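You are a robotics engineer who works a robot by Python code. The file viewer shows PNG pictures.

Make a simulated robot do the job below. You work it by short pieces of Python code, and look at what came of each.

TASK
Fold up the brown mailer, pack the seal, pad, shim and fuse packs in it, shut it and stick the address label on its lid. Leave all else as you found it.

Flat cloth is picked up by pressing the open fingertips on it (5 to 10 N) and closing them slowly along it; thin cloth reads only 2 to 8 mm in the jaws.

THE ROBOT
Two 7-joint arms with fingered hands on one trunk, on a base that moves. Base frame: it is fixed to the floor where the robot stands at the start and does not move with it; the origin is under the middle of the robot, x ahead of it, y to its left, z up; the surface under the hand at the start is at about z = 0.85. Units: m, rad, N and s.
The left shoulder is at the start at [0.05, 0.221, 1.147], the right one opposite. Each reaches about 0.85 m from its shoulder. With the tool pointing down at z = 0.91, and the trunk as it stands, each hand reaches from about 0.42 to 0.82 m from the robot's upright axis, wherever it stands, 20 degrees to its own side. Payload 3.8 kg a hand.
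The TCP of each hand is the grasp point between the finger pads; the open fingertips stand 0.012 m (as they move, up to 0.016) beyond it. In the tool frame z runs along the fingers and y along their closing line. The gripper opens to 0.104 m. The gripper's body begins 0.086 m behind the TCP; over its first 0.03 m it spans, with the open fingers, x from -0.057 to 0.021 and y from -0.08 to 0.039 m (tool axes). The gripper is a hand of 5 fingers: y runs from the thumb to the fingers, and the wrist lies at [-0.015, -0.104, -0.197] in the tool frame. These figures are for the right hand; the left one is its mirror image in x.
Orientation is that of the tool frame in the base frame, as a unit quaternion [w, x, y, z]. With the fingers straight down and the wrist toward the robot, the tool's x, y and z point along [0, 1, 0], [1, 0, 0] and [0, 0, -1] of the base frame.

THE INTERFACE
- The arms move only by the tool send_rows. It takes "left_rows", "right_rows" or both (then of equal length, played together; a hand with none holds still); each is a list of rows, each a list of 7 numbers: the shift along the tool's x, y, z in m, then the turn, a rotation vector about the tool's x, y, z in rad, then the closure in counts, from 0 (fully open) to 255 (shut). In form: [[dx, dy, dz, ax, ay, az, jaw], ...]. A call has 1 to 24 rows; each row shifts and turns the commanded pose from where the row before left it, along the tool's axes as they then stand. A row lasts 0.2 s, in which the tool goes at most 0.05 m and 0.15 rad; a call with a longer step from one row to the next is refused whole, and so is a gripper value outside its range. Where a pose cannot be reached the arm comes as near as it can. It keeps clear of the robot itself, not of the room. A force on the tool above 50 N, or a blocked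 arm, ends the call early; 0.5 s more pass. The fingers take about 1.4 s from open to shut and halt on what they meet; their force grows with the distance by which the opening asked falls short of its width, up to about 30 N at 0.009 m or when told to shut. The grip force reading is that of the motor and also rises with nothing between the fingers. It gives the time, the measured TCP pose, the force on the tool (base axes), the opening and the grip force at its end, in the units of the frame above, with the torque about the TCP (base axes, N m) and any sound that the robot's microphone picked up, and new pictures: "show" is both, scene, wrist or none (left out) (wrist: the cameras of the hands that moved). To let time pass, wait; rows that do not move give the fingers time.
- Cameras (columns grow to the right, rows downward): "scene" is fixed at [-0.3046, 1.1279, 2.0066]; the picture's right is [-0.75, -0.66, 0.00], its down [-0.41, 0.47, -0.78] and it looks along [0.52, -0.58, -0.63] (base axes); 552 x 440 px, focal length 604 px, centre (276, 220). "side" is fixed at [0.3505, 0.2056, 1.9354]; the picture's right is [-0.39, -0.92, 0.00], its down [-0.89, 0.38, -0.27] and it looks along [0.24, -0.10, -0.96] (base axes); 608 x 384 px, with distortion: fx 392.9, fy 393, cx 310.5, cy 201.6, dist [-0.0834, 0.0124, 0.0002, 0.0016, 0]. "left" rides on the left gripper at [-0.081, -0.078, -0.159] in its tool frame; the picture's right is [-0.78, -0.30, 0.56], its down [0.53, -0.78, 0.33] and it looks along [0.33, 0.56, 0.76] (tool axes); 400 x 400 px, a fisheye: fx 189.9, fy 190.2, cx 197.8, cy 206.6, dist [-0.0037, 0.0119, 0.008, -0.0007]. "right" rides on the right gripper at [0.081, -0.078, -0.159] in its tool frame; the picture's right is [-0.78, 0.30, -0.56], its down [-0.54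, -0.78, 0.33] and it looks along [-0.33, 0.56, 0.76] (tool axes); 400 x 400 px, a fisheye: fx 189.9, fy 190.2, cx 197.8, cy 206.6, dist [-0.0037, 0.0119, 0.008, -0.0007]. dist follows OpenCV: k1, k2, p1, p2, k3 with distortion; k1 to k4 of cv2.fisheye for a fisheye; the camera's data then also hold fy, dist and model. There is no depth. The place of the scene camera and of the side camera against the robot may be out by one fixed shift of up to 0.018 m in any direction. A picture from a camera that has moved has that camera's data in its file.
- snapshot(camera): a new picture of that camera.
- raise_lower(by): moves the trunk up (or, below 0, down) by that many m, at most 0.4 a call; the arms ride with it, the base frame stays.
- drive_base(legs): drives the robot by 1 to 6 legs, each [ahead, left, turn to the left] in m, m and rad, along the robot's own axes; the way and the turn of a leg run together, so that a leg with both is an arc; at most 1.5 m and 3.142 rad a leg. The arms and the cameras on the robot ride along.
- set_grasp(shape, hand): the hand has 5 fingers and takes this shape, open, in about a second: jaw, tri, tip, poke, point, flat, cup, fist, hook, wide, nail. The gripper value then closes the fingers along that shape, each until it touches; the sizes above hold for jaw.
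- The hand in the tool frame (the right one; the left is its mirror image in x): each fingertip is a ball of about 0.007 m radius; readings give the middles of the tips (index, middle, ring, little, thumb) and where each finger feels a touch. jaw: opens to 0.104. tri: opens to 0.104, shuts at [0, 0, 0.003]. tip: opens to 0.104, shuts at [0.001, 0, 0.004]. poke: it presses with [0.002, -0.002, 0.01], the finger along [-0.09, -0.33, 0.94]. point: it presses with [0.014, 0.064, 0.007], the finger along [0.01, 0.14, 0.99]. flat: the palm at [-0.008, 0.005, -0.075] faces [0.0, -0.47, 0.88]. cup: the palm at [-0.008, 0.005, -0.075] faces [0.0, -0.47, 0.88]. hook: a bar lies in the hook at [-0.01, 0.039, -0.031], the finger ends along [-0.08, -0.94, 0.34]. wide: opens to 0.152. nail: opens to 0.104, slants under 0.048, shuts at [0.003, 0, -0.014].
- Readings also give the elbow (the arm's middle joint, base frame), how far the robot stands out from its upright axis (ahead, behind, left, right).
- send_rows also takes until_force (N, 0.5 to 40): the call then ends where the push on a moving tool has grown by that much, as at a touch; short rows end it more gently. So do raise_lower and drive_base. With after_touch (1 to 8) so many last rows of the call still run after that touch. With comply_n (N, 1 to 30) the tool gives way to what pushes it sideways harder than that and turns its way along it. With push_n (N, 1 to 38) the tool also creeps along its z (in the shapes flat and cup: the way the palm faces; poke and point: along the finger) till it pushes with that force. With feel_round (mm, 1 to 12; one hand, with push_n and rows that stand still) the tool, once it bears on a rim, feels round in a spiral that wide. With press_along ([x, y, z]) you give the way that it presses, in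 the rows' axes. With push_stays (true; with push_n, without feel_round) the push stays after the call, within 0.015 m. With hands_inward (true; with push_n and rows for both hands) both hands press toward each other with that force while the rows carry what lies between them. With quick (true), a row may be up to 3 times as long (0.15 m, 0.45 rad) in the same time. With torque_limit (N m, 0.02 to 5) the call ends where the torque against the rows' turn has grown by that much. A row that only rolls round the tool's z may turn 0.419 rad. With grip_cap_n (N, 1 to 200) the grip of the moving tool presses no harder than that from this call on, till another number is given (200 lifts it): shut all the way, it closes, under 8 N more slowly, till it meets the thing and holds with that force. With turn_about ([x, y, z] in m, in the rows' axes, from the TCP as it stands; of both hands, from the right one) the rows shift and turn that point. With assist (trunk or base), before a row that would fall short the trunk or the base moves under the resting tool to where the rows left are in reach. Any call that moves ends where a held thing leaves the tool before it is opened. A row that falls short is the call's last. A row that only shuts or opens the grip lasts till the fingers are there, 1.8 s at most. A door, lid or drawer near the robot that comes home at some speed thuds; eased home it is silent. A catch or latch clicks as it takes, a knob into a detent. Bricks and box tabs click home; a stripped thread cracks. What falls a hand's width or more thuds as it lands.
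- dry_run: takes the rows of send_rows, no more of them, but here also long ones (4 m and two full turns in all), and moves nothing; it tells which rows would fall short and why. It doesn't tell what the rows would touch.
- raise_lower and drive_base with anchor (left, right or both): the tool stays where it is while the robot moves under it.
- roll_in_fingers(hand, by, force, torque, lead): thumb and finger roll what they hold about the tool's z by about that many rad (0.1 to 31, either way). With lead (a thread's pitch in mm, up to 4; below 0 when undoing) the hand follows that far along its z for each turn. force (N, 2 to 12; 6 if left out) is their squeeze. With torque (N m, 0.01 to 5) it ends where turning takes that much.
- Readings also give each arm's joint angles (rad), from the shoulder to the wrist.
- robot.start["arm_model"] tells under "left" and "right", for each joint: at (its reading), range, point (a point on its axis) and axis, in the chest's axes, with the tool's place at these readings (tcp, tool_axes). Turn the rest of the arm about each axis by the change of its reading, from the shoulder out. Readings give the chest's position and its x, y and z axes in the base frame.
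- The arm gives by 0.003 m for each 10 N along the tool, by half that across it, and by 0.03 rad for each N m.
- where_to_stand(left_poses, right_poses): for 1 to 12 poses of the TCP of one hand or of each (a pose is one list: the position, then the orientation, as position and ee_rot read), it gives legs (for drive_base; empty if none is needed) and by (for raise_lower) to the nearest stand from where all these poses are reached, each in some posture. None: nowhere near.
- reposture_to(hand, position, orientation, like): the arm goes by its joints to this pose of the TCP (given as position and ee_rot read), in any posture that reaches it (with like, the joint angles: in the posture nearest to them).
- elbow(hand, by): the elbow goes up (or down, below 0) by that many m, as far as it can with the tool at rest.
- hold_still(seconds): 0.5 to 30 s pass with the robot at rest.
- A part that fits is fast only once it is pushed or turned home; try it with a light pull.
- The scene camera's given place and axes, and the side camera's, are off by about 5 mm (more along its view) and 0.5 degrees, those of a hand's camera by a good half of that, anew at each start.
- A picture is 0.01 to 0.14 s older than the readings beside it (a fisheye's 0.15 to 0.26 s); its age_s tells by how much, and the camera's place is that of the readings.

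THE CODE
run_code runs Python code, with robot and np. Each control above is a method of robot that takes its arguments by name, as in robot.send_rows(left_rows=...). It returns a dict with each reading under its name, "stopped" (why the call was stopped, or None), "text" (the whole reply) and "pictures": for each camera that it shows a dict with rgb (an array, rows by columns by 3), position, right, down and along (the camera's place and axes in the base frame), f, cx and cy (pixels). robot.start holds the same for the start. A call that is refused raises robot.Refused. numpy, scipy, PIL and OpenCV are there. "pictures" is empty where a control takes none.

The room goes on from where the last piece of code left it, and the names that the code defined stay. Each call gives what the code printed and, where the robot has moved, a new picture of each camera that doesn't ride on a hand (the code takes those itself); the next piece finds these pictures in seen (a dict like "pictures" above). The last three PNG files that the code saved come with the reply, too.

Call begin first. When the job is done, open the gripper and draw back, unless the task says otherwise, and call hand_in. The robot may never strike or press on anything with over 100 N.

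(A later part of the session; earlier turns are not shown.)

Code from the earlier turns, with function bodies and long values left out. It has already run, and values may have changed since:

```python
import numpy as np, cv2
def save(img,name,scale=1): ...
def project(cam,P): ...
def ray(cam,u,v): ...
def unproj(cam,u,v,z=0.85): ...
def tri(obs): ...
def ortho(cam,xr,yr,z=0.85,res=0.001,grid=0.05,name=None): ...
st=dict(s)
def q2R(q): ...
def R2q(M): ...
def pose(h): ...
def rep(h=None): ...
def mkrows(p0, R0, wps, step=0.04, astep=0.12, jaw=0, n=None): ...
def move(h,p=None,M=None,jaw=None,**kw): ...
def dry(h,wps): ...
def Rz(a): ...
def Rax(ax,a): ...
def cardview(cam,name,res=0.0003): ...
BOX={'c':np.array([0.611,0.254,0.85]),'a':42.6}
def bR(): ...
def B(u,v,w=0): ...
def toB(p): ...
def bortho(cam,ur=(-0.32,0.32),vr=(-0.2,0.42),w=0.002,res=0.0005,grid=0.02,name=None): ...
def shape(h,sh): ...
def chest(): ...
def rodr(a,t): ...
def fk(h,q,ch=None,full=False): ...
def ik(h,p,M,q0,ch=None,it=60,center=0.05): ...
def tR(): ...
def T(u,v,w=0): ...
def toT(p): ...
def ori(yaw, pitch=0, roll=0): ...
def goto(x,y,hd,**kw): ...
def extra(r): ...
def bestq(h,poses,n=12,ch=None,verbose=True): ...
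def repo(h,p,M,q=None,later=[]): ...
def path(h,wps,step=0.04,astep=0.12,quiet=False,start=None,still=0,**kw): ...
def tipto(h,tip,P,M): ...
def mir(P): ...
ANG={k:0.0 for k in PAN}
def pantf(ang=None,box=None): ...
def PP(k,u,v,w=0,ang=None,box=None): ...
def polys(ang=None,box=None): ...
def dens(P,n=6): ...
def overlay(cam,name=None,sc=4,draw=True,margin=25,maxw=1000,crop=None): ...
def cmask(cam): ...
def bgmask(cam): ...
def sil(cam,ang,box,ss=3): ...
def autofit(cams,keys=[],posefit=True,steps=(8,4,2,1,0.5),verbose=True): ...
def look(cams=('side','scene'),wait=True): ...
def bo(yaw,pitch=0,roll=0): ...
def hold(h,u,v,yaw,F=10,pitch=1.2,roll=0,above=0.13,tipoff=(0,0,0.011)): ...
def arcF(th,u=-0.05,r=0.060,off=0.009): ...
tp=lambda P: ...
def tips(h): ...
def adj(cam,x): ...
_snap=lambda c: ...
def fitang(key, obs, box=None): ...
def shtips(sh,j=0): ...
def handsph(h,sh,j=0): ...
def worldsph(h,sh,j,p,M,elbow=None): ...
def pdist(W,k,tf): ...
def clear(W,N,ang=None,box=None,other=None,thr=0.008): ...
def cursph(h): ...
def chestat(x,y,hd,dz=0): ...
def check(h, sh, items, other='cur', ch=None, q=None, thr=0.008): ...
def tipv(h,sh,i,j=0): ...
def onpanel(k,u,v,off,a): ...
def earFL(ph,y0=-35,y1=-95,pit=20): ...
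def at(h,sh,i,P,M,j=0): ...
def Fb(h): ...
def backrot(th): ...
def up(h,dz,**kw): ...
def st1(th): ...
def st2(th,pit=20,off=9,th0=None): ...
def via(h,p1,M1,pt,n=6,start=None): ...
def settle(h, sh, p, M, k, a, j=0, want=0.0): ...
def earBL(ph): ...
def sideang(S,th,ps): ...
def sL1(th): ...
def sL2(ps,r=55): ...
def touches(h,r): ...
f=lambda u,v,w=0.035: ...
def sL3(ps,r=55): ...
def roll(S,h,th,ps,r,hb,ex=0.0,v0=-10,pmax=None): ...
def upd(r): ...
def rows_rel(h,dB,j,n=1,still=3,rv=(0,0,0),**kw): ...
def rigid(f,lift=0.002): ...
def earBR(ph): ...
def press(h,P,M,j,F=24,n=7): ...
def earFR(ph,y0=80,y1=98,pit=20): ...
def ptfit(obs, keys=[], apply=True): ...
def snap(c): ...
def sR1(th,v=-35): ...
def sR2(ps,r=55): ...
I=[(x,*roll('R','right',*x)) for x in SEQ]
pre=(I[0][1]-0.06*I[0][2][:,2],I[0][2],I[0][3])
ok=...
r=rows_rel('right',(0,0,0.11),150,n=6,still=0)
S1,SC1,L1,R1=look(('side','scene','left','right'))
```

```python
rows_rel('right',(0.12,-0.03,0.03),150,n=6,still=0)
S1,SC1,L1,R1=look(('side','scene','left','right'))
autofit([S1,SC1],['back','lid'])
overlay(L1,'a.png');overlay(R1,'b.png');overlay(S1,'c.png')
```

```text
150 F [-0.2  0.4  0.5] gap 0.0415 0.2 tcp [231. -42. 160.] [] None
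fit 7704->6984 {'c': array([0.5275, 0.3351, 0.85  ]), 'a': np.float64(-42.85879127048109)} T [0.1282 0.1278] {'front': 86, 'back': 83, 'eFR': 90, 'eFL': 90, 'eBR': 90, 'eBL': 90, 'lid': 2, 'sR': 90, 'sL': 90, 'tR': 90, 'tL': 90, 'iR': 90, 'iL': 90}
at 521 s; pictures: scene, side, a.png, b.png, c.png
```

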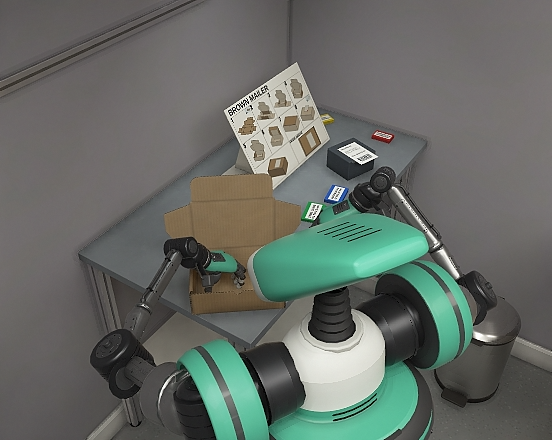

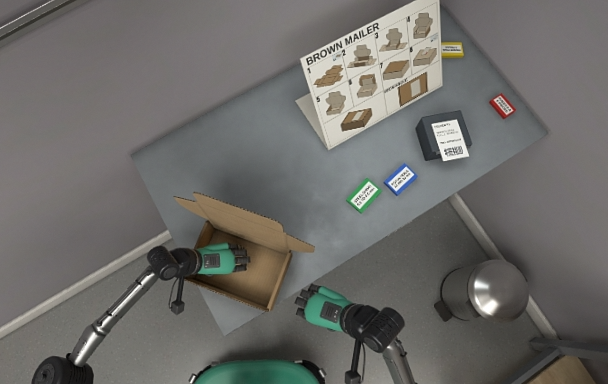

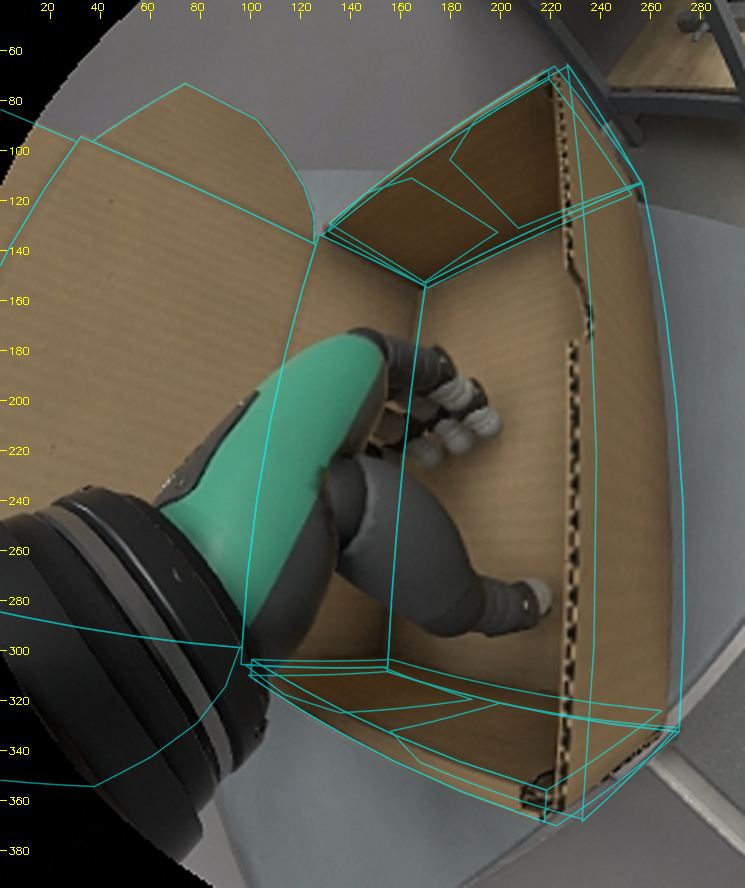

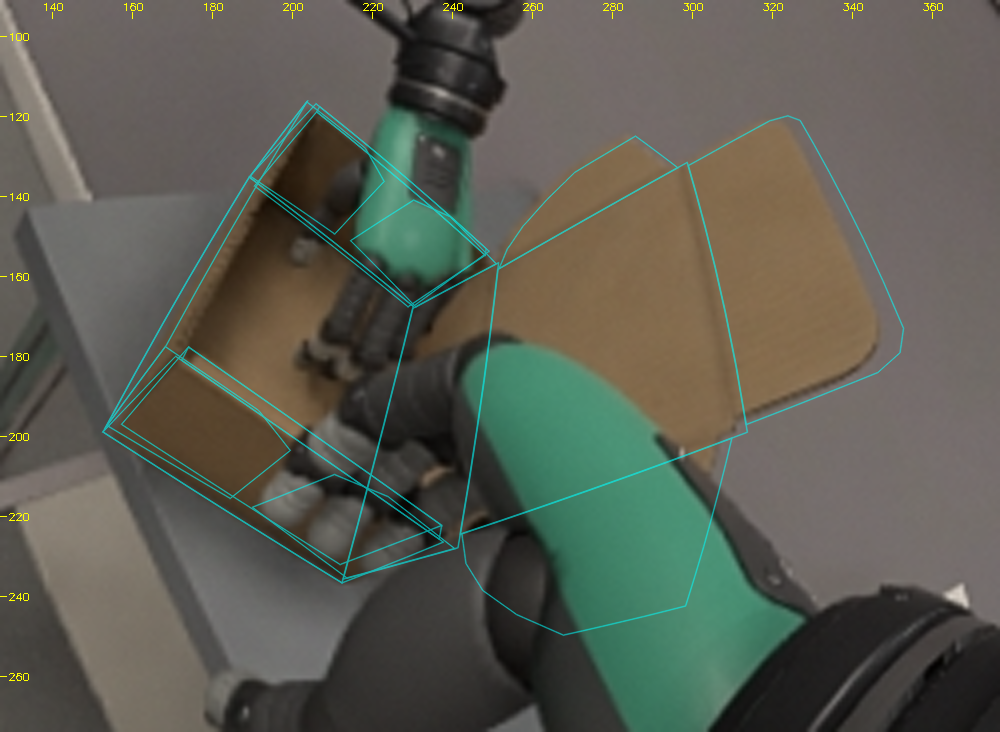

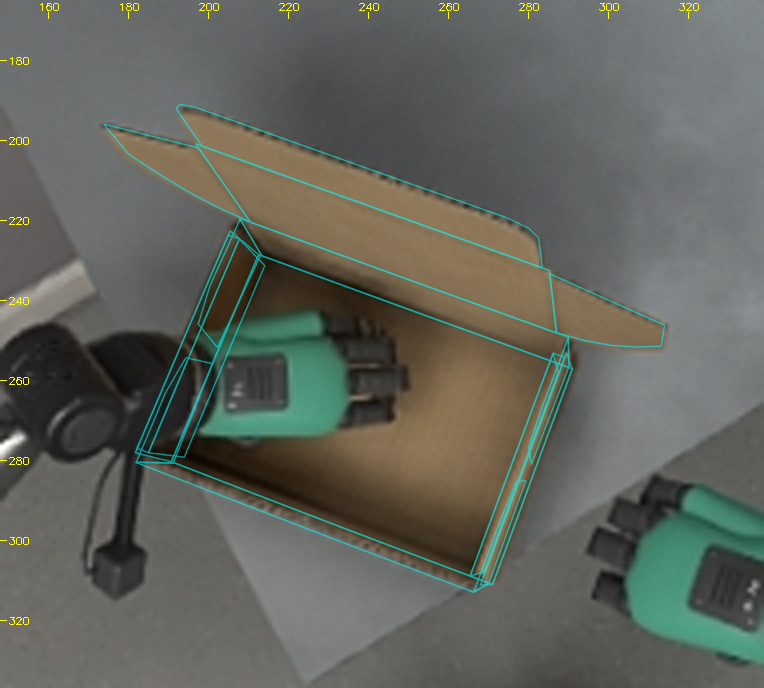

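```python
BOX['c']=B(0,0.0025,0);ANG.update(front=88,back=85,lid=0)
def tuckp(ph,u=80,d=50,lead=0,lid=0):
    a={'tuck':ph,'lid':lid};ang=dict(ANG,**a);Rp,_=pantf(ang)['tuck']
    z=-Rp[:,0];y=-Rp[:,2];M=np.c_[np.cross(y,z),y,z];M=Rax(Rp[:,0],lead)@M
    return PP('tuck',u,306+d,0,ang)-M@np.array([0,-0.002,0.003]),M
a0=tuckp(0,u=150)
pre=[(B(0.24,0.04,0.26),bo(90,45),130)]+via('right',*a0,np.zeros(3),3,start=(B(0.24,0.04,0.26),bo(90,45)))
I=[('p',w[0],w[1],130,{}) for w in pre]+[('g',*tuckp(0),130,{})]+[(t,*tuckp(t),255,{'tuck':t}) for t in (0,25,50,75,105)]
check('right','jaw',I,thr=0.012)
print(dry('right',[i[1:3] for i in I]))
```

```text
p ik 0.51 []
p ik 0.73 []
p ik 0.73 []
p ik 0.59 []
g ik 0.61 []
0 ik 0.61 ['lid-tip3 6', 'tuck-tip4 -3']
25 ik 0.61 ['lid-tip3 6', 'tuck-tip4 -3']
50 ik 0.59 ['lid-tip3 6', 'tuck-tip4 -3']
75 ik 0.44 ['lid-tip3 6', 'tuck-tip4 -3', 'wR-palm 11']
105 ik 0.47 ['lid-tip3 6', 'tuck-tip4 -3', 'wR-palm 2']
every row is in reach
right fingertips at the last pose, as now bent (base frame): [[0.504, 0.249, 1.1], [0.516, 0.238, 1.101], [0.525, 0.223, 1.105], [0.526, 0.205, 1.11], [0.515, 0.238, 1.043]]
at 521 s; pictures: scene, side
```

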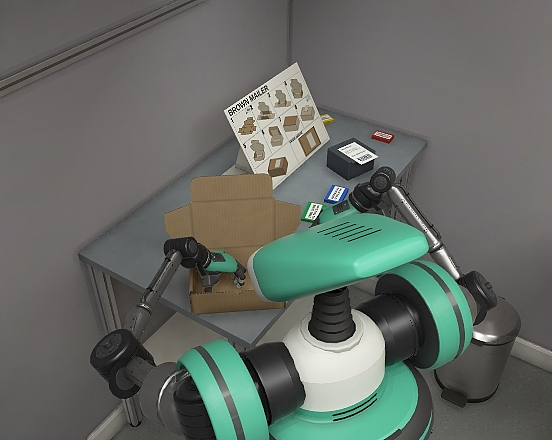

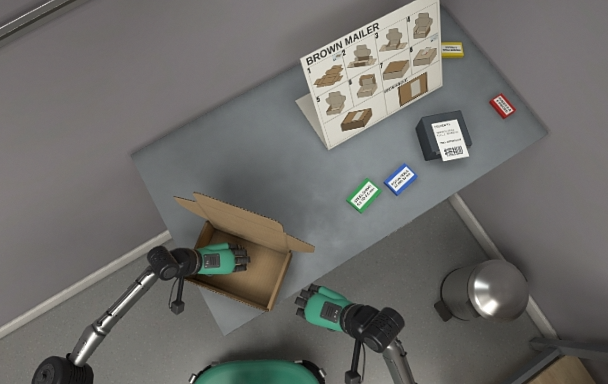

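```python
path('right',[(w[0],w[1],130) for w in pre],step=0.025,quiet=True)
r=path('right',[tuckp(0,d=53)],step=0.012,until_force=3,quiet=True);print(r['stopped'])
r=rows_rel('right',(0,0,0),255,still=2)
print([np.round((pantf()['tuck'][0].T@(BOX['c']+bR()@(np.array(t)/1000)-pantf()['tuck'][1]))*1000).tolist() for i,t in touches('right',r)])
for phs in [(8,16,25),(37,50)]:
    r=path('right',[tuckp(t,d=53) for t in phs],step=0.008,astep=0.07,quiet=True,still=3)
    print(phs[-1],Fb('right'),st['right_moment'],touches('right',r),r['stopped'])
ANG['tuck']=50
S1,SC1,L1,R1=look(('side','scene','left','right'),wait=False)
overlay(SC1,'a.png');overlay(R1,'b.png')
```

```text
None
255 F [-0.1  0.1 -0. ] gap 0.0 29.3 tcp [ 82. 103. 280.] [(0, [78.0, 105.0, 287.0]), (1, [79.0, 103.0, 270.0]), (2, [82.0, 101.0, 253.0]), (3, [96.0, 98.0, 238.0]), (4, [80.0, 101.0, 281.0])] None
[[78.0, 364.0, -3.0], [79.0, 347.0, -2.0], [82.0, 330.0, -2.0], [96.0, 315.0, -0.0], [80.0, 358.0, 0.0]]
25 [-3.2 -0.4  0.2] [0.14, 0.07, -0.04] [(0, [77.0, 80.0, 288.0]), (1, [80.0, 81.0, 271.0]), (2, [85.0, 82.0, 253.0]), (4, [80.0, 78.0, 280.0])] None
50 [-2.8 -1.6  9.4] [0.2, 0.06, -0.07] [(0, [79.0, 56.0, 284.0]), (1, [81.0, 63.0, 269.0]), (4, [82.0, 57.0, 276.0])] None
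at 538 s; pictures: scene, side, a.png, b.png
```

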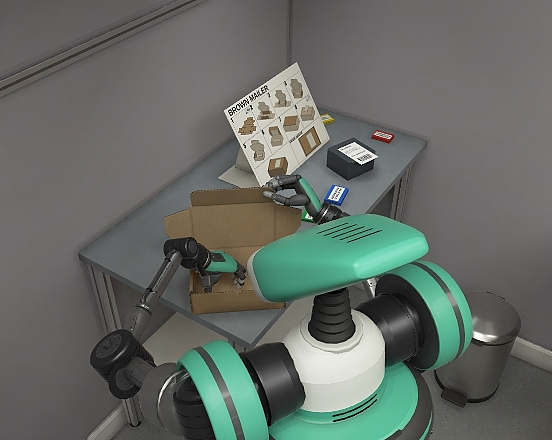

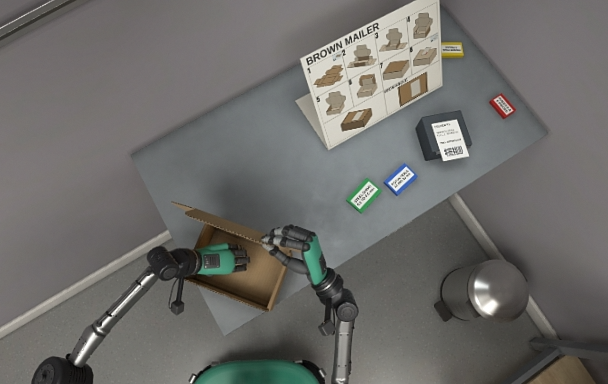

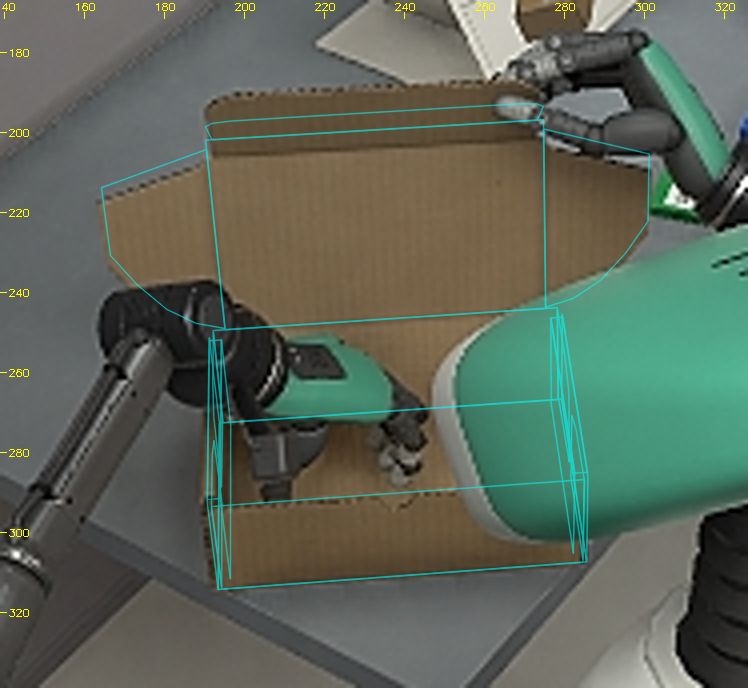

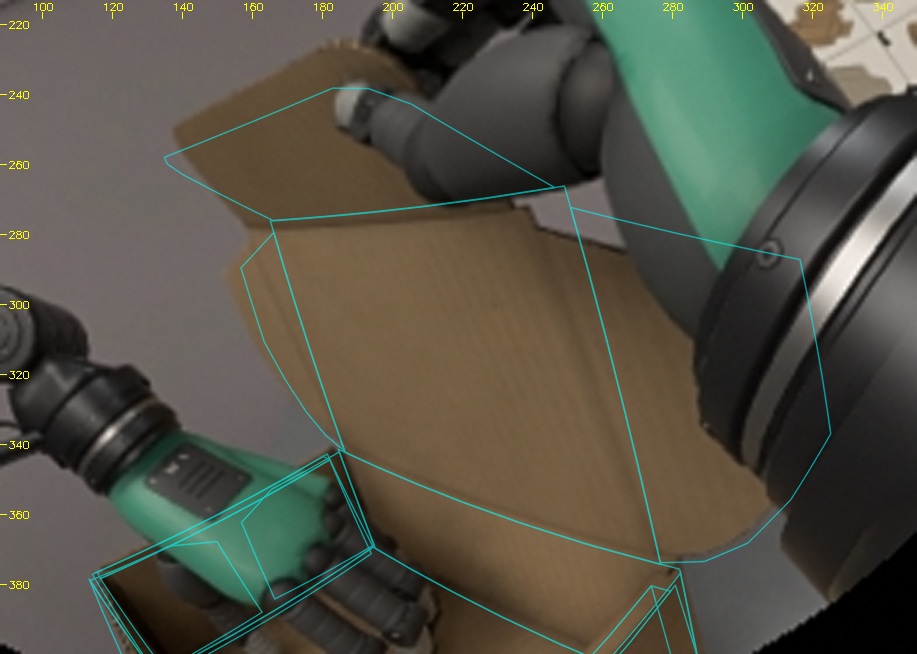

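```python
for phs in [(60,70,80),(92,105)]:
    r=path('right',[tuckp(t,d=53) for t in phs],step=0.008,astep=0.07,quiet=True,still=3)
    print(phs[-1],Fb('right'),st['right_moment'],touches('right',r),r['stopped'])
    if np.linalg.norm(Fb('right'))>20 or r['stopped']: break
ANG['tuck']=85
S1,SC1,L1,R1=look(('side','scene','left','right'),wait=False)
autofit([S1,SC1,R1],['tuck','lid'],posefit=False)
overlay(SC1,'a.png');overlay(R1,'b.png');overlay(S1,'c.png')
```

```text
80 [-2.2 -0.8  8.4] [-0.09, -0.18, 0.01] [(0, [79.0, 40.0, 247.0]), (1, [79.0, 59.0, 242.0]), (2, [84.0, 72.0, 238.0]), (3, [96.0, 86.0, 234.0]), (4, [81.0, 47.0, 242.0])] None
105 [-4.3 -0.8  6.7] [-0.07, -0.16, 0.0] [(0, [81.0, 38.0, 220.0]), (1, [80.0, 57.0, 223.0]), (2, [86.0, 72.0, 226.0]), (3, [96.0, 87.0, 228.0]), (4, [82.0, 46.0, 218.0])] None
fit 10705->9975 {'c': array([0.5293, 0.3334, 0.85  ]), 'a': np.float64(-42.85879127048109)} T [0.1301 0.1294] {'front': 88, 'back': 85, 'eFR': 90, 'eFL': 90, 'eBR': 90, 'eBL': 90, 'tuck': 105, 'sR': 90, 'sL': 90, 'tR': 90, 'tL': 90, 'iR': 90, 'iL': 90}
at 542 s; pictures: scene, side, a.png, b.png, c.png
```

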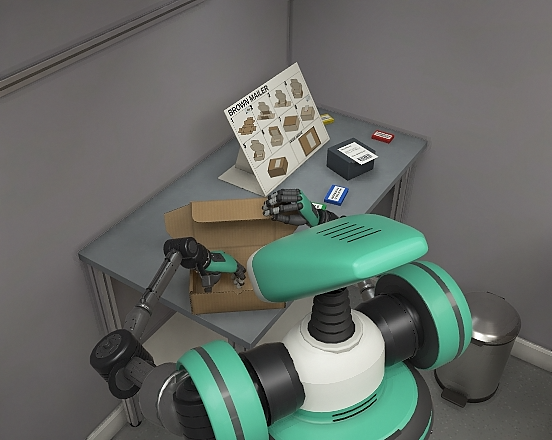

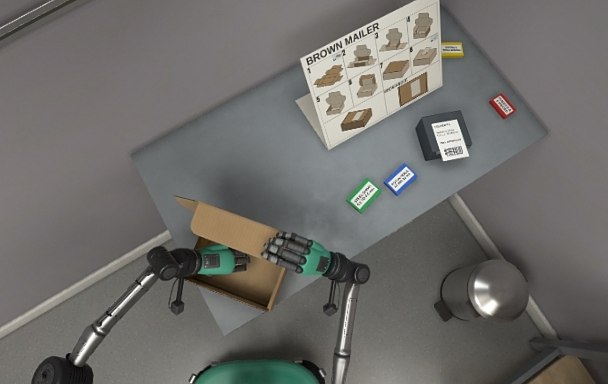

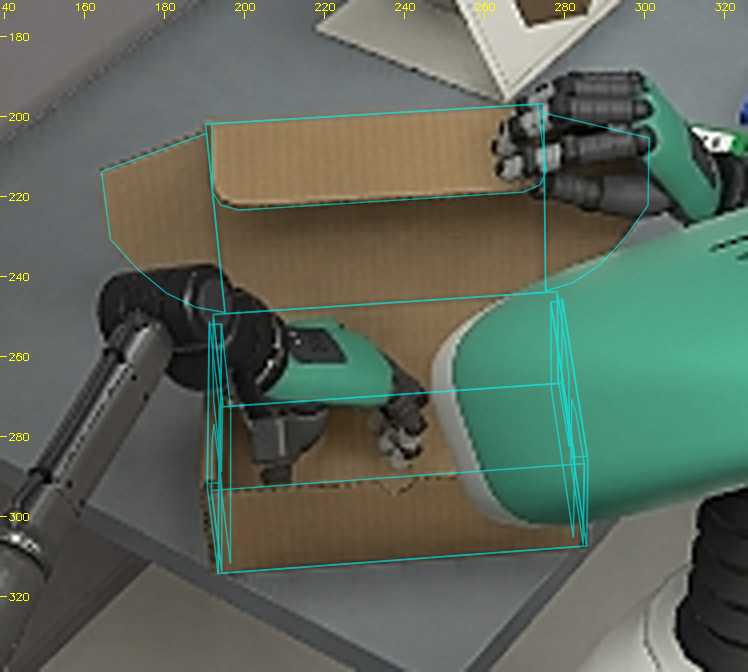

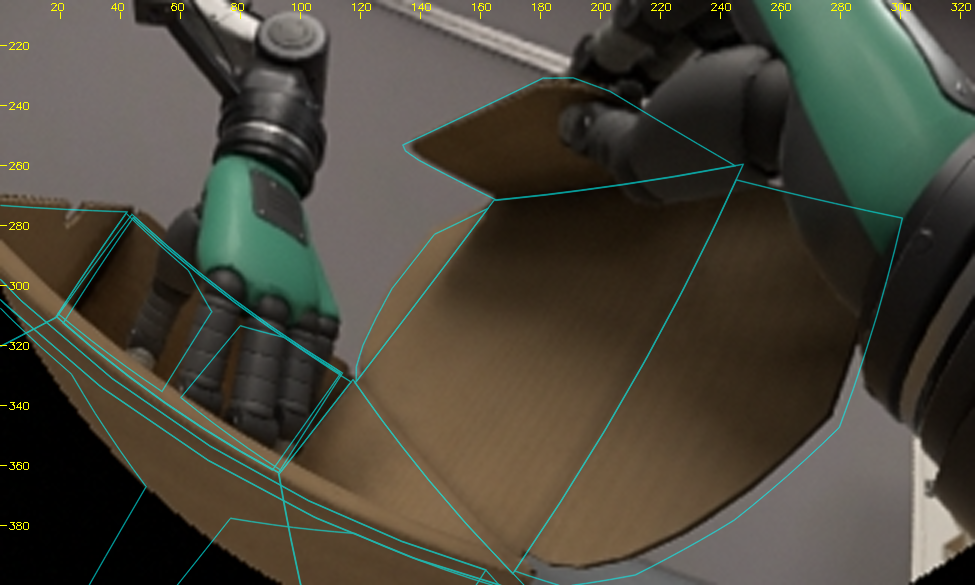

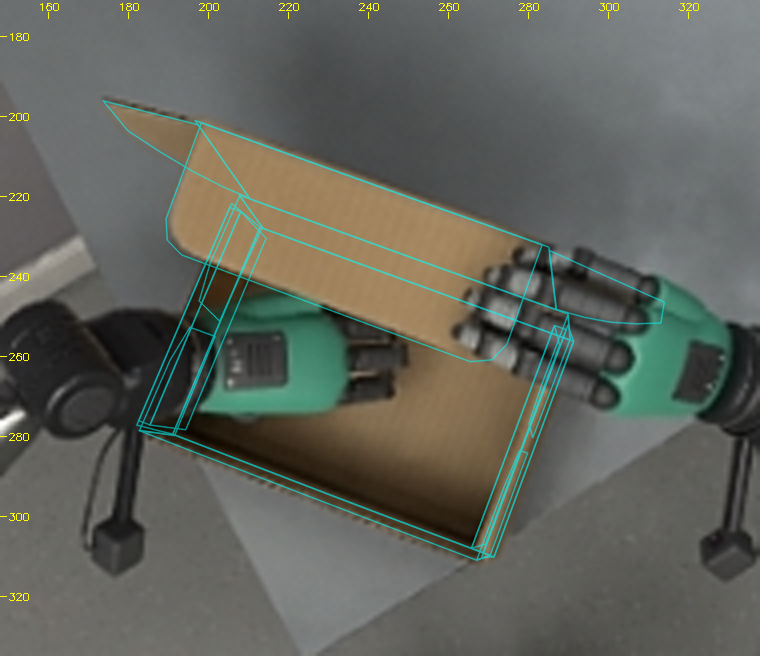

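```python
r=path('right',[tuckp(t,d=53) for t in (95,85,76)],step=0.008,astep=0.07,quiet=True,still=2);print(Fb('right'))
rows_rel('right',(0,0,0),130,still=1)
rows_rel('right',(0.10,0,0.0),130,n=6,still=0)
rows_rel('right',(0.07,0,0.0),130,n=3,still=0)
ANG['tuck']=72
S1,SC1,R1=look(('side','scene','right'))
autofit([S1,SC1,R1],['tuck','lid'],posefit=False);overlay(SC1,'a.png');overlay(R1,'b.png')
def wingp(S,h,ph,aa=58,ss=50,ex=0):
    sg=1 if S=='R' else -1;k='w'+S
    f=max(ph,0)/125;M=bo(sg*(98-22*f),20)
    i0=at(h,'flat',0,onpanel(k,sg*(108+ss+14*np.clip((ph-45)/45,0,1)),156+aa+8*np.clip((ph-45)/45,0,1),9,{k:ph}),M)
    return settle(h,'flat',*i0,k,{k:ph},want=-ex) if ph>=0 else i0
a0=wingp('R','right',-20)
pre=[(a0[0]+bR()@np.array([0.09,0.0,0.04]),a0[1]),(a0[0]+bR()@np.array([0.06,0,0.0]),a0[1])]
I=[('p',*w,0,{}) for w in pre]+[(t,*wingp('R','right',t),0,{'wR':max(t,0)}) for t in (-20,0,20,40,60,80,100,122)]
check('right','flat',I,thr=0.012)
print(dry('right',[i[1:3] for i in I]))
print(clear(*cursph('left'),dict(ANG,lid=20),thr=0.03))
```

```text
[-1.6  0.4  3.8]
130 F [-0.4  0.2  1.1] gap 0.0508 0.1 tcp [ 84.  47. 243.] [] None
130 F [ 0.9 -0.4  0.6] gap 0.0508 0.0 tcp [183.  47. 244.] [] None
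130 F [ 0.8  0.  -0.2] gap 0.0508 0.1 tcp [253.  48. 245.] [] None
fit 7703->7533 {'c': array([0.5293, 0.3334, 0.85  ]), 'a': np.float64(-42.85879127048109)} T [0.1301 0.1294] {'front': 88, 'back': 85, 'eFR': 90, 'eFL': 90, 'eBR': 90, 'eBL': 90, 'lid': -1, 'tuck': 68, 'sR': 90, 'sL': 90, 'tR': 90, 'tL': 90, 'iR': 90, 'iL': 90}
p ik 0.26 []
p ik 0.36 []
-20 ik 0.45 []
0 ik 0.47 ['wR-tip0 0']
20 ik 0.57 ['wR-tip0 0']
40 ik 0.66 ['wR-tip0 0']
60 ik 0.74 ['wR-tip0 0']
80 ik 0.77 ['wR-tip1 0']
100 ik 0.66 ['wR-tip1 0']
122 ik 0.58 ['wR-tip1 0']
every row is in reach
right fingertips at the last pose, as now bent (base frame): [[0.44, 0.215, 0.959], [0.45, 0.201, 0.959], [0.459, 0.188, 0.964], [0.465, 0.174, 0.976], [0.392, 0.176, 0.938]]
['floor-tip0 1', 'front-th 23', 'back-f3 27', 'eFL-th 18', 'lid-f3 29', 'tuck-wrist -3', 'sL-th 20', 'tL-th 15', 'iL-th 12', 'TABLE-tip0 3']
at 550 s; pictures: scene, side, a.png, b.png
```

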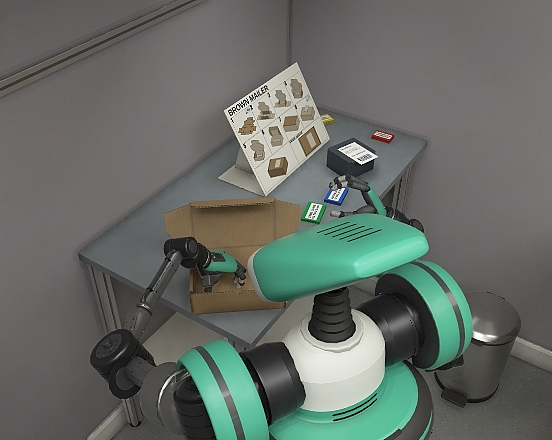

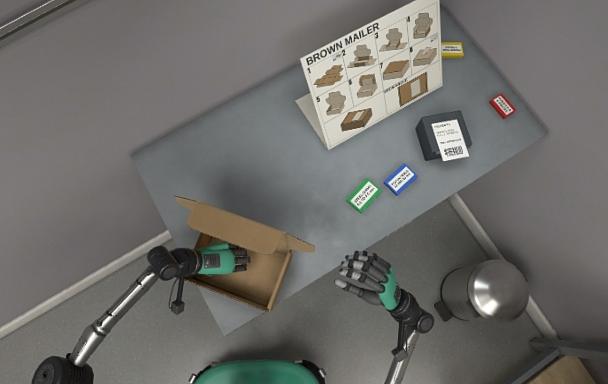

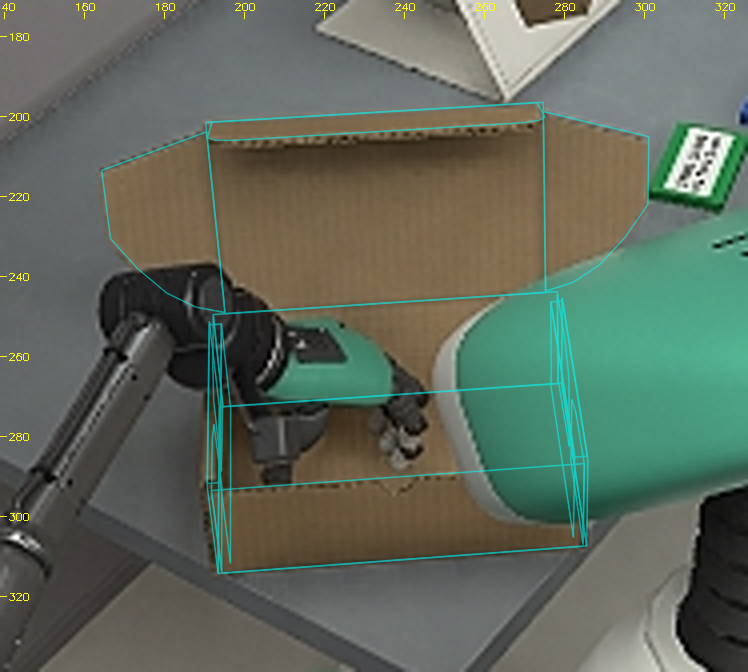

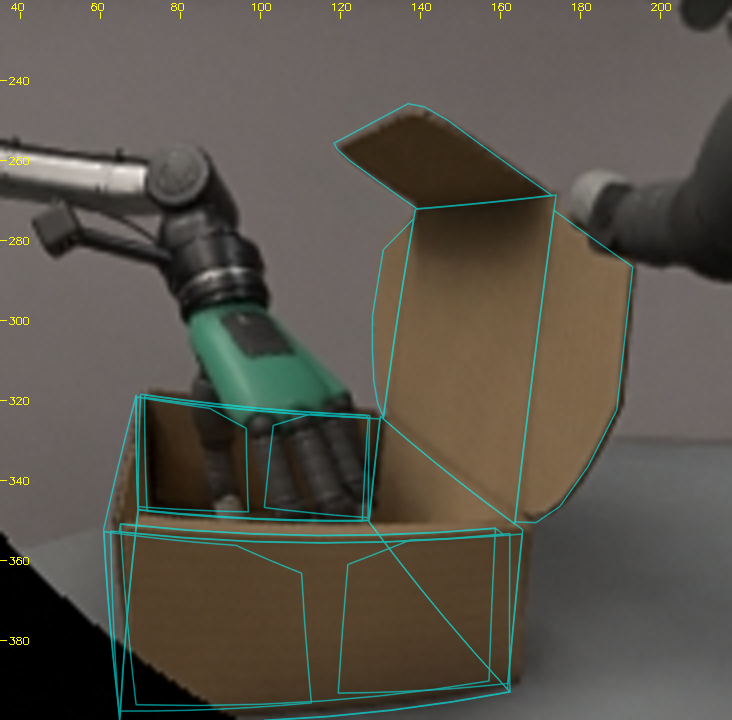

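```python
ANG['tuck']=71;ANG['lid']=0
rows_rel('right',(0.04,0,0.0),130,n=2,still=0)
shape('right','flat')
tr=via('right',*pre[0],tipv('right','flat',1),4)
check('right','flat',[('t',*w,0,{}) for w in tr],thr=0.02)
path('right',tr+pre[1:],step=0.025,quiet=True)
r=path('right',[wingp('R','right',-20)],step=0.015,until_force=3,quiet=True);print(r['stopped'])
ims=[]
for phs in [(0,15,30,45),(60,75)]:
    r=path('right',[wingp('R','right',t) for t in phs],step=0.012,astep=0.08,quiet=True,still=3)
    print(phs[-1],Fb('right'),touches('right',r),r['stopped'])
    ANG['wR']=phs[-1];ims.append(overlay(snap('left'),crop=(20,20,220,220),sc=3.5))
save(np.hstack(ims),'a.png')
```

```text
130 F [0.2 0.7 0.2] gap 0.0508 0.0 tcp [291.  47. 246.] [] None
t ik 0.41 []
t ik 0.30 []
t ik 0.26 []
t ik 0.26 []
None
45 [1.5 2.2 0.1] [(0, [144.0, 56.0, 146.0])] None
75 [3.3 5.3 1.2] [(0, [129.0, 35.0, 158.0])] None
at 563 s; pictures: scene, side, a.png
```

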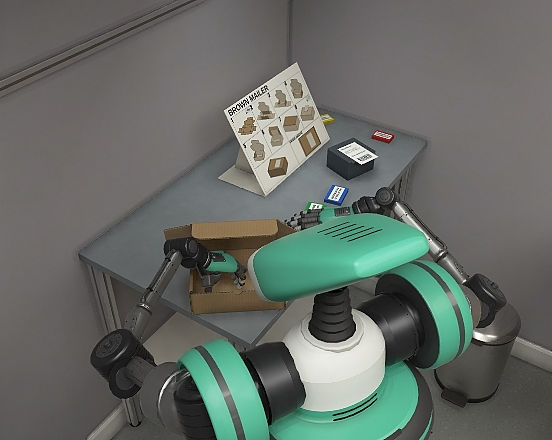

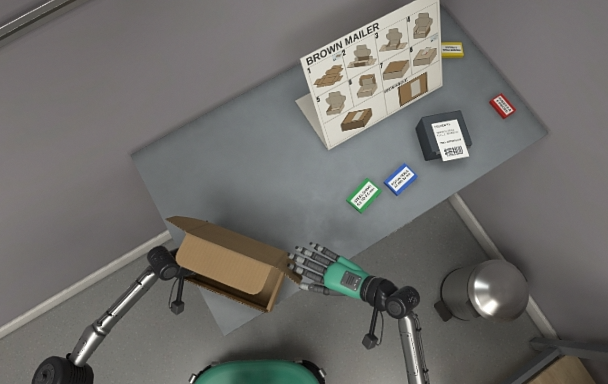

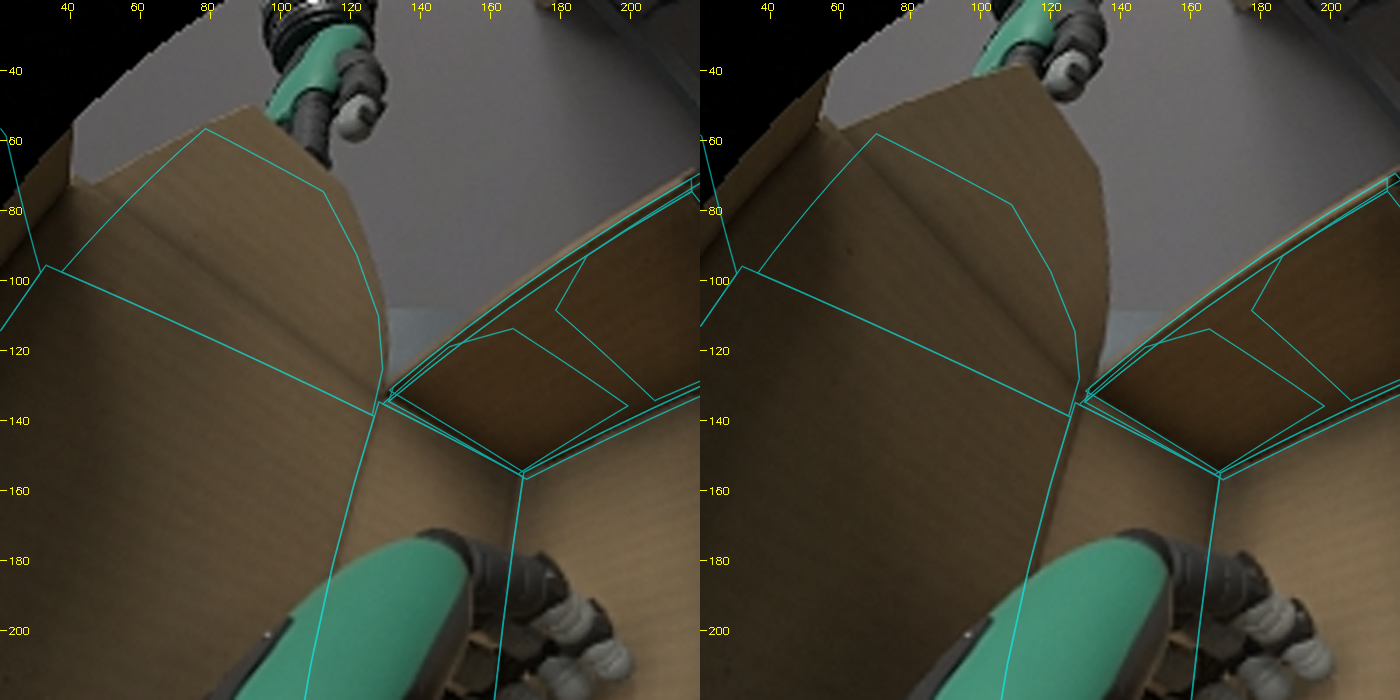

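```python
S1,SC1,L1=look(('side','scene','left'),wait=False)
ANG['lid']=28;ANG['wR']=35
autofit([S1,SC1,L1],['lid','wR','tuck'],posefit=False);a=overlay(L1,crop=(20,20,220,220),sc=3.5)
rep('left')
path('right',[wingp('R','right',t) for t in (60,45,30,10,-10)],step=0.012,astep=0.08,quiet=True)
ANG['lid']=2;ANG['wR']=10;ANG['tuck']=71
S1,SC1,L1=look(('side','scene','left'))
autofit([S1,SC1,L1],['lid','wR'],posefit=False);b=overlay(L1,crop=(20,20,220,220),sc=3.5)
save(np.hstack([a,b]),'a.png');overlay(S1,'b.png')
```

```text
fit 12386->12253 {'c': array([0.5293, 0.3334, 0.85  ]), 'a': np.float64(-42.85879127048109)} T [0.1301 0.1294] {'front': 88, 'back': 85, 'eFR': 90, 'eFL': 90, 'eBR': 90, 'eBL': 90, 'lid': 30, 'tuck': 58, 'wR': 33, 'sR': 90, 'sL': 90, 'tR': 90, 'tL': 90, 'iR': 90, 'iL': 90}
left p [0.545  0.3626 0.8636] z [ 0.08 -0.05 -1.  ] y [-0.31 -0.95  0.02] F [-0.6, 2.3, 24.3] gap 0.0623 gf 0.7
fit 18361->13271 {'c': array([0.5293, 0.3334, 0.85  ]), 'a': np.float64(-42.85879127048109)} T [0.1301 0.1294] {'front': 88, 'back': 85, 'eFR': 90, 'eFL': 90, 'eBR': 90, 'eBL': 90, 'lid': 17, 'tuck': 71, 'wR': 32, 'sR': 90, 'sL': 90, 'tR': 90, 'tL': 90, 'iR': 90, 'iL': 90}
at 566 s; pictures: scene, side, a.png, b.png
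```

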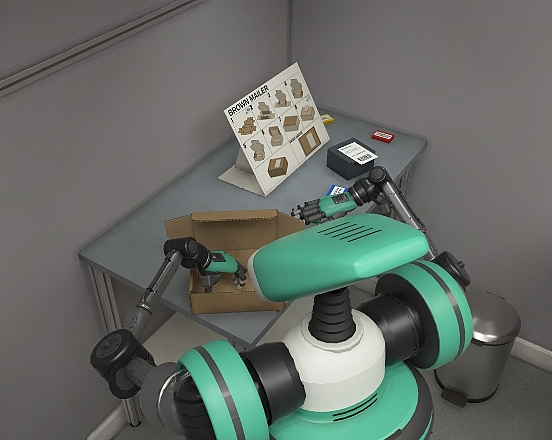

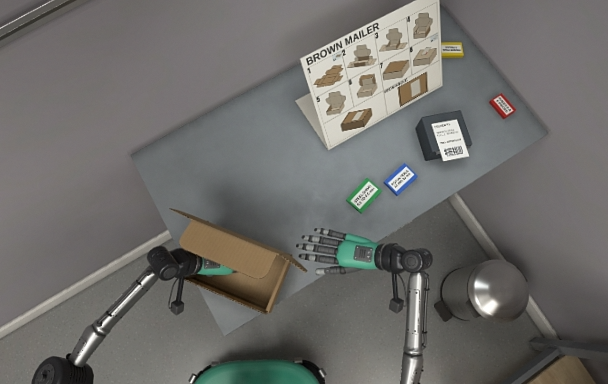

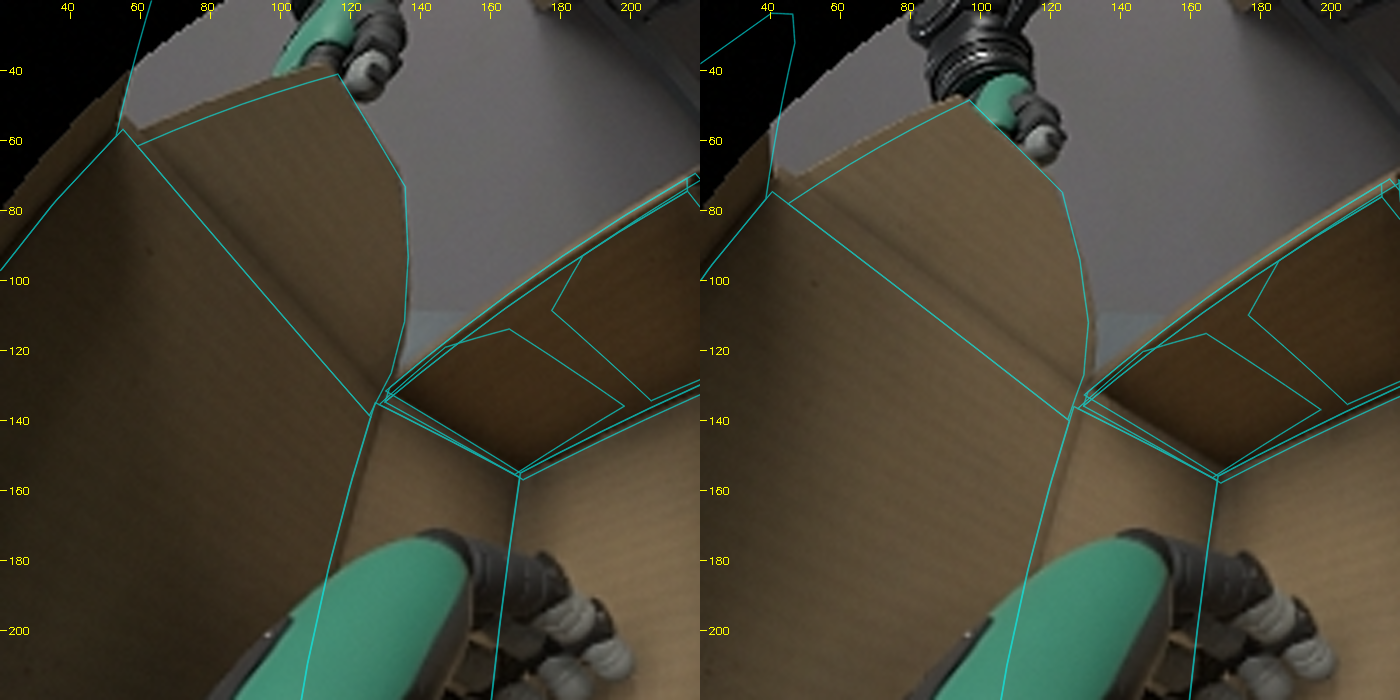

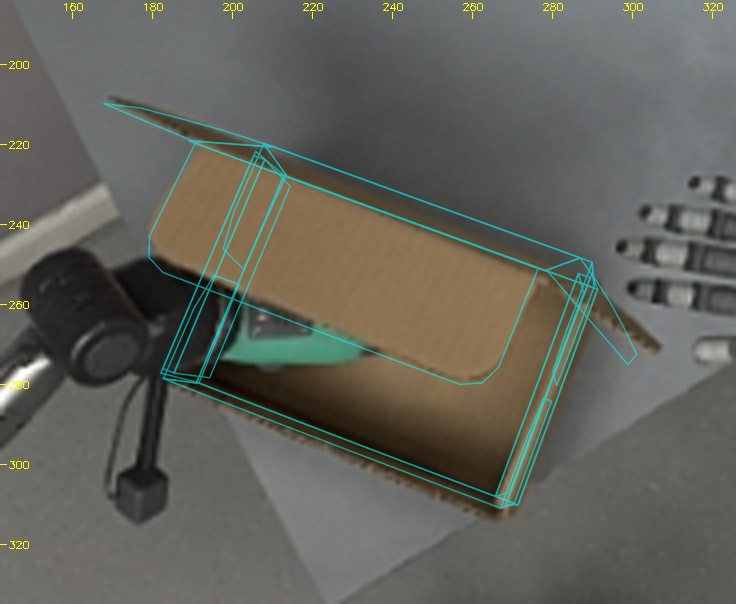

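```python
ANG['lid']=19;ANG['wR']=20
def wingp(S,h,ph,aa=60,ss=57,ex=0,free=False):
    sg=1 if S=='R' else -1;k='w'+S
    f=max(ph,0)/125;M=bo(sg*(100-22*f),20);g=np.clip((ph-50)/40,0,1)
    i0=at(h,'flat',0,onpanel(k,sg*(108+ss+12*g),156+aa+12*g,9,{k:ph}),M)
    return settle(h,'flat',*i0,k,{k:ph},want=-ex) if not free else i0
I=[(t,*wingp('R','right',t),0,{'wR':t}) for t in (20,40,60,80,100,122)]
check('right','flat',I,thr=0.012)
for t in (20,50,80,122):
    p,M=wingp('R','right',t);print(t,[toB(p+M@tipv('right','flat',i)).round(3).tolist() for i in range(3)])
r=path('right',[wingp('R','right',5,free=True)],step=0.012,until_force=3,quiet=True)
ims=[]
for phs in [(20,32,45,55),(66,78)]:
    r=path('right',[wingp('R','right',t) for t in phs],step=0.012,astep=0.08,quiet=True,still=3)
    print(phs[-1],Fb('right'),touches('right',r),r['stopped'])
    ANG['wR']=phs[-1];ims.append(overlay(snap('left'),crop=(20,20,220,220),sc=3.5))
    t=touches('right',r)
    if t and t[0][1][2]>150: break
save(np.hstack(ims),'a.png');overlay(snap('side'),'b.png')
```

```text
20 ik 0.52 ['wR-tip0 0']
40 ik 0.63 ['wR-tip0 0']
60 ik 0.73 ['wR-tip1 0']
80 ik 0.71 ['wR-tip1 0']
100 ik 0.60 ['wR-tip1 0']
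122 ik 0.52 ['wR-tip1 0']
20 [[0.164, 0.058, 0.135], [0.15, 0.077, 0.139], [0.158, 0.1, 0.142]]
50 [[0.151, 0.032, 0.129], [0.138, 0.053, 0.133], [0.148, 0.075, 0.135]]
80 [[0.135, 0.007, 0.132], [0.124, 0.028, 0.136], [0.136, 0.049, 0.138]]
122 [[0.095, -0.004, 0.132], [0.087, 0.018, 0.136], [0.101, 0.038, 0.139]]
55 [ 1.7  2.2 -0.3] [(0, [141.0, 24.0, 136.0])] None
78 [3.6 1.6 0.5] [(1, [118.0, 29.0, 136.0])] None
at 571 s; pictures: scene, side, a.png, b.png
```

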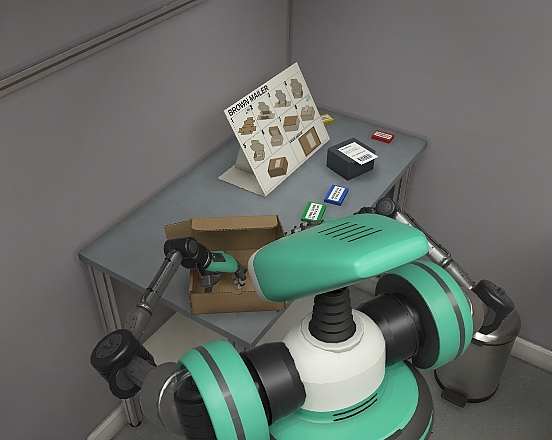

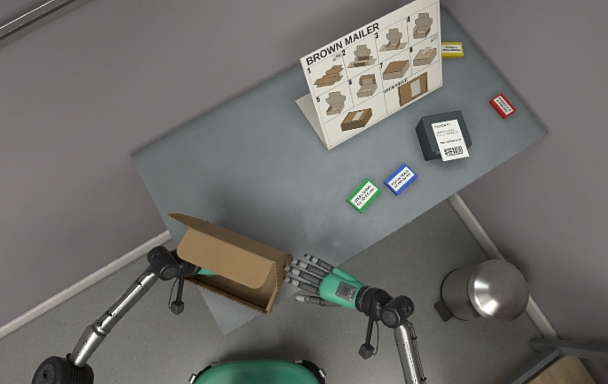

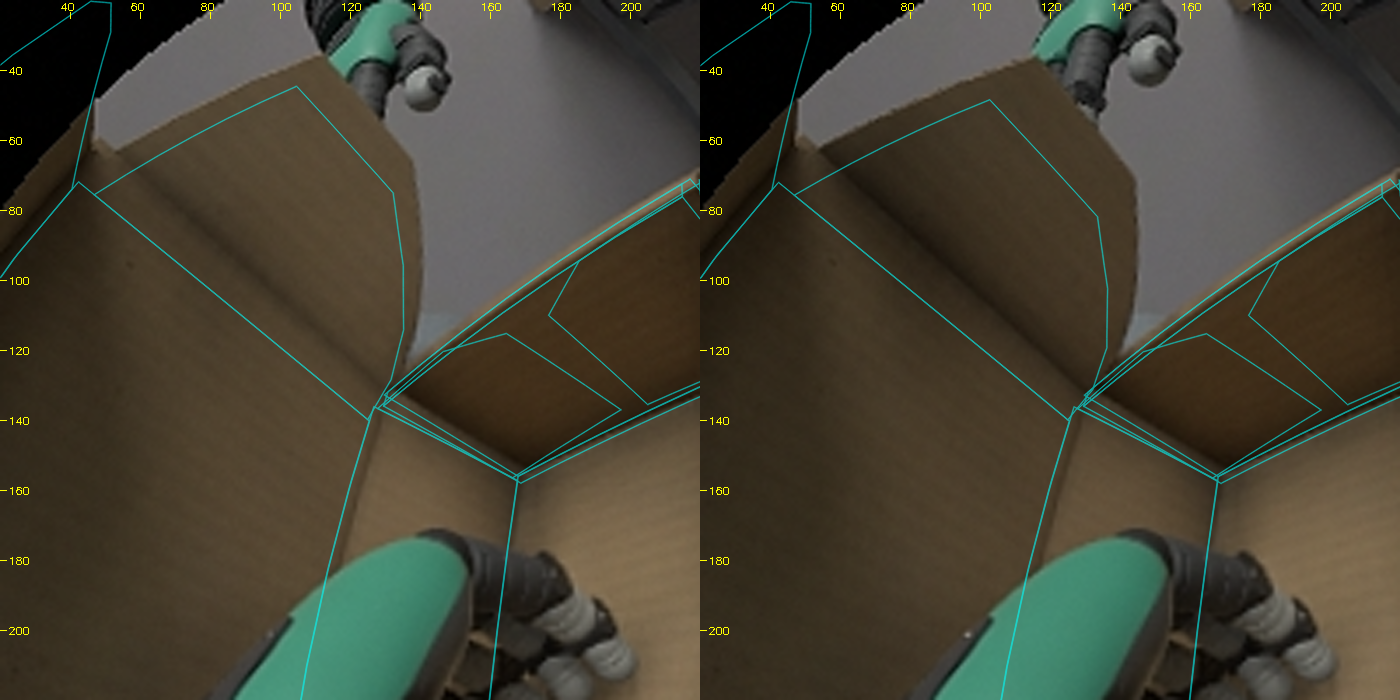

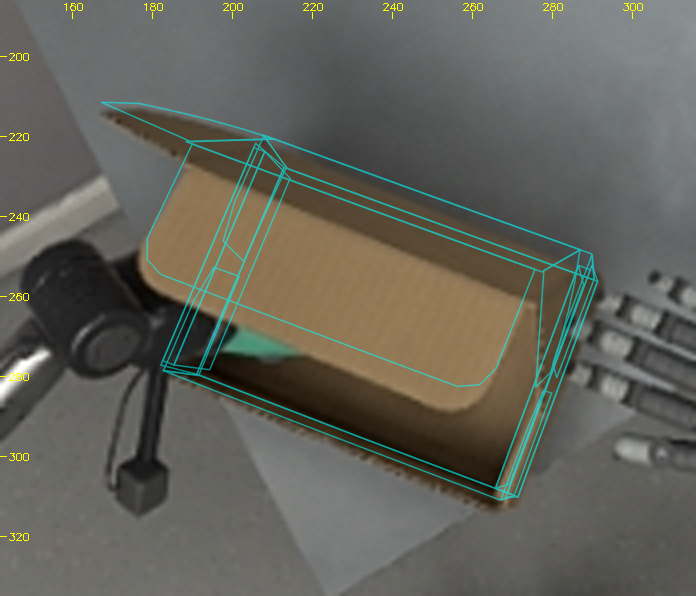

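```python
ANG['back']=87;ANG['lid']=19
r=path('right',[wingp('R','right',t) for t in (85,97,109,121)],step=0.012,astep=0.08,quiet=True,still=4)
print(Fb('right'),touches('right',r),r['stopped'])
ANG['wR']=120;L2=snap('left');a=overlay(L2,crop=(20,20,220,220),sc=3.5)
rows_rel('right',(0.07,0,0.0),0,n=5,still=0)
rows_rel('right',(0.06,0,0.02),0,n=3,still=0)
ANG['wR']=86;ANG['back']=85
S1,SC1,L1,R1=look(('side','scene','left','right'));autofit([S1,SC1],['lid','tuck'],posefit=False)
b=overlay(L1,crop=(20,20,220,220),sc=3.5);save(np.hstack([a,b]),'a.png');overlay(SC1,'b.png');overlay(R1,'c.png')
```

```text
[ 1.6 -0.8  0.1] [(1, [79.0, 18.0, 140.0])] None
0 F [-0.7 -0.1  0.4] gap 0.0 0.1 tcp [246. -13.  78.] [] None
0 F [-0.1  0.   0.6] gap 0.0 0.0 tcp [308. -15.  98.] [] None
fit 7849->7230 {'c': array([0.5293, 0.3334, 0.85  ]), 'a': np.float64(-42.85879127048109)} T [0.1301 0.1294] {'front': 88, 'back': 85, 'eFR': 90, 'eFL': 90, 'eBR': 90, 'eBL': 90, 'lid': 13, 'tuck': 54, 'wR': 86, 'sR': 90, 'sL': 90, 'tR': 90, 'tL': 90, 'iR': 90, 'iL': 90}
at 577 s; pictures: scene, side, a.png, b.png, c.png
```

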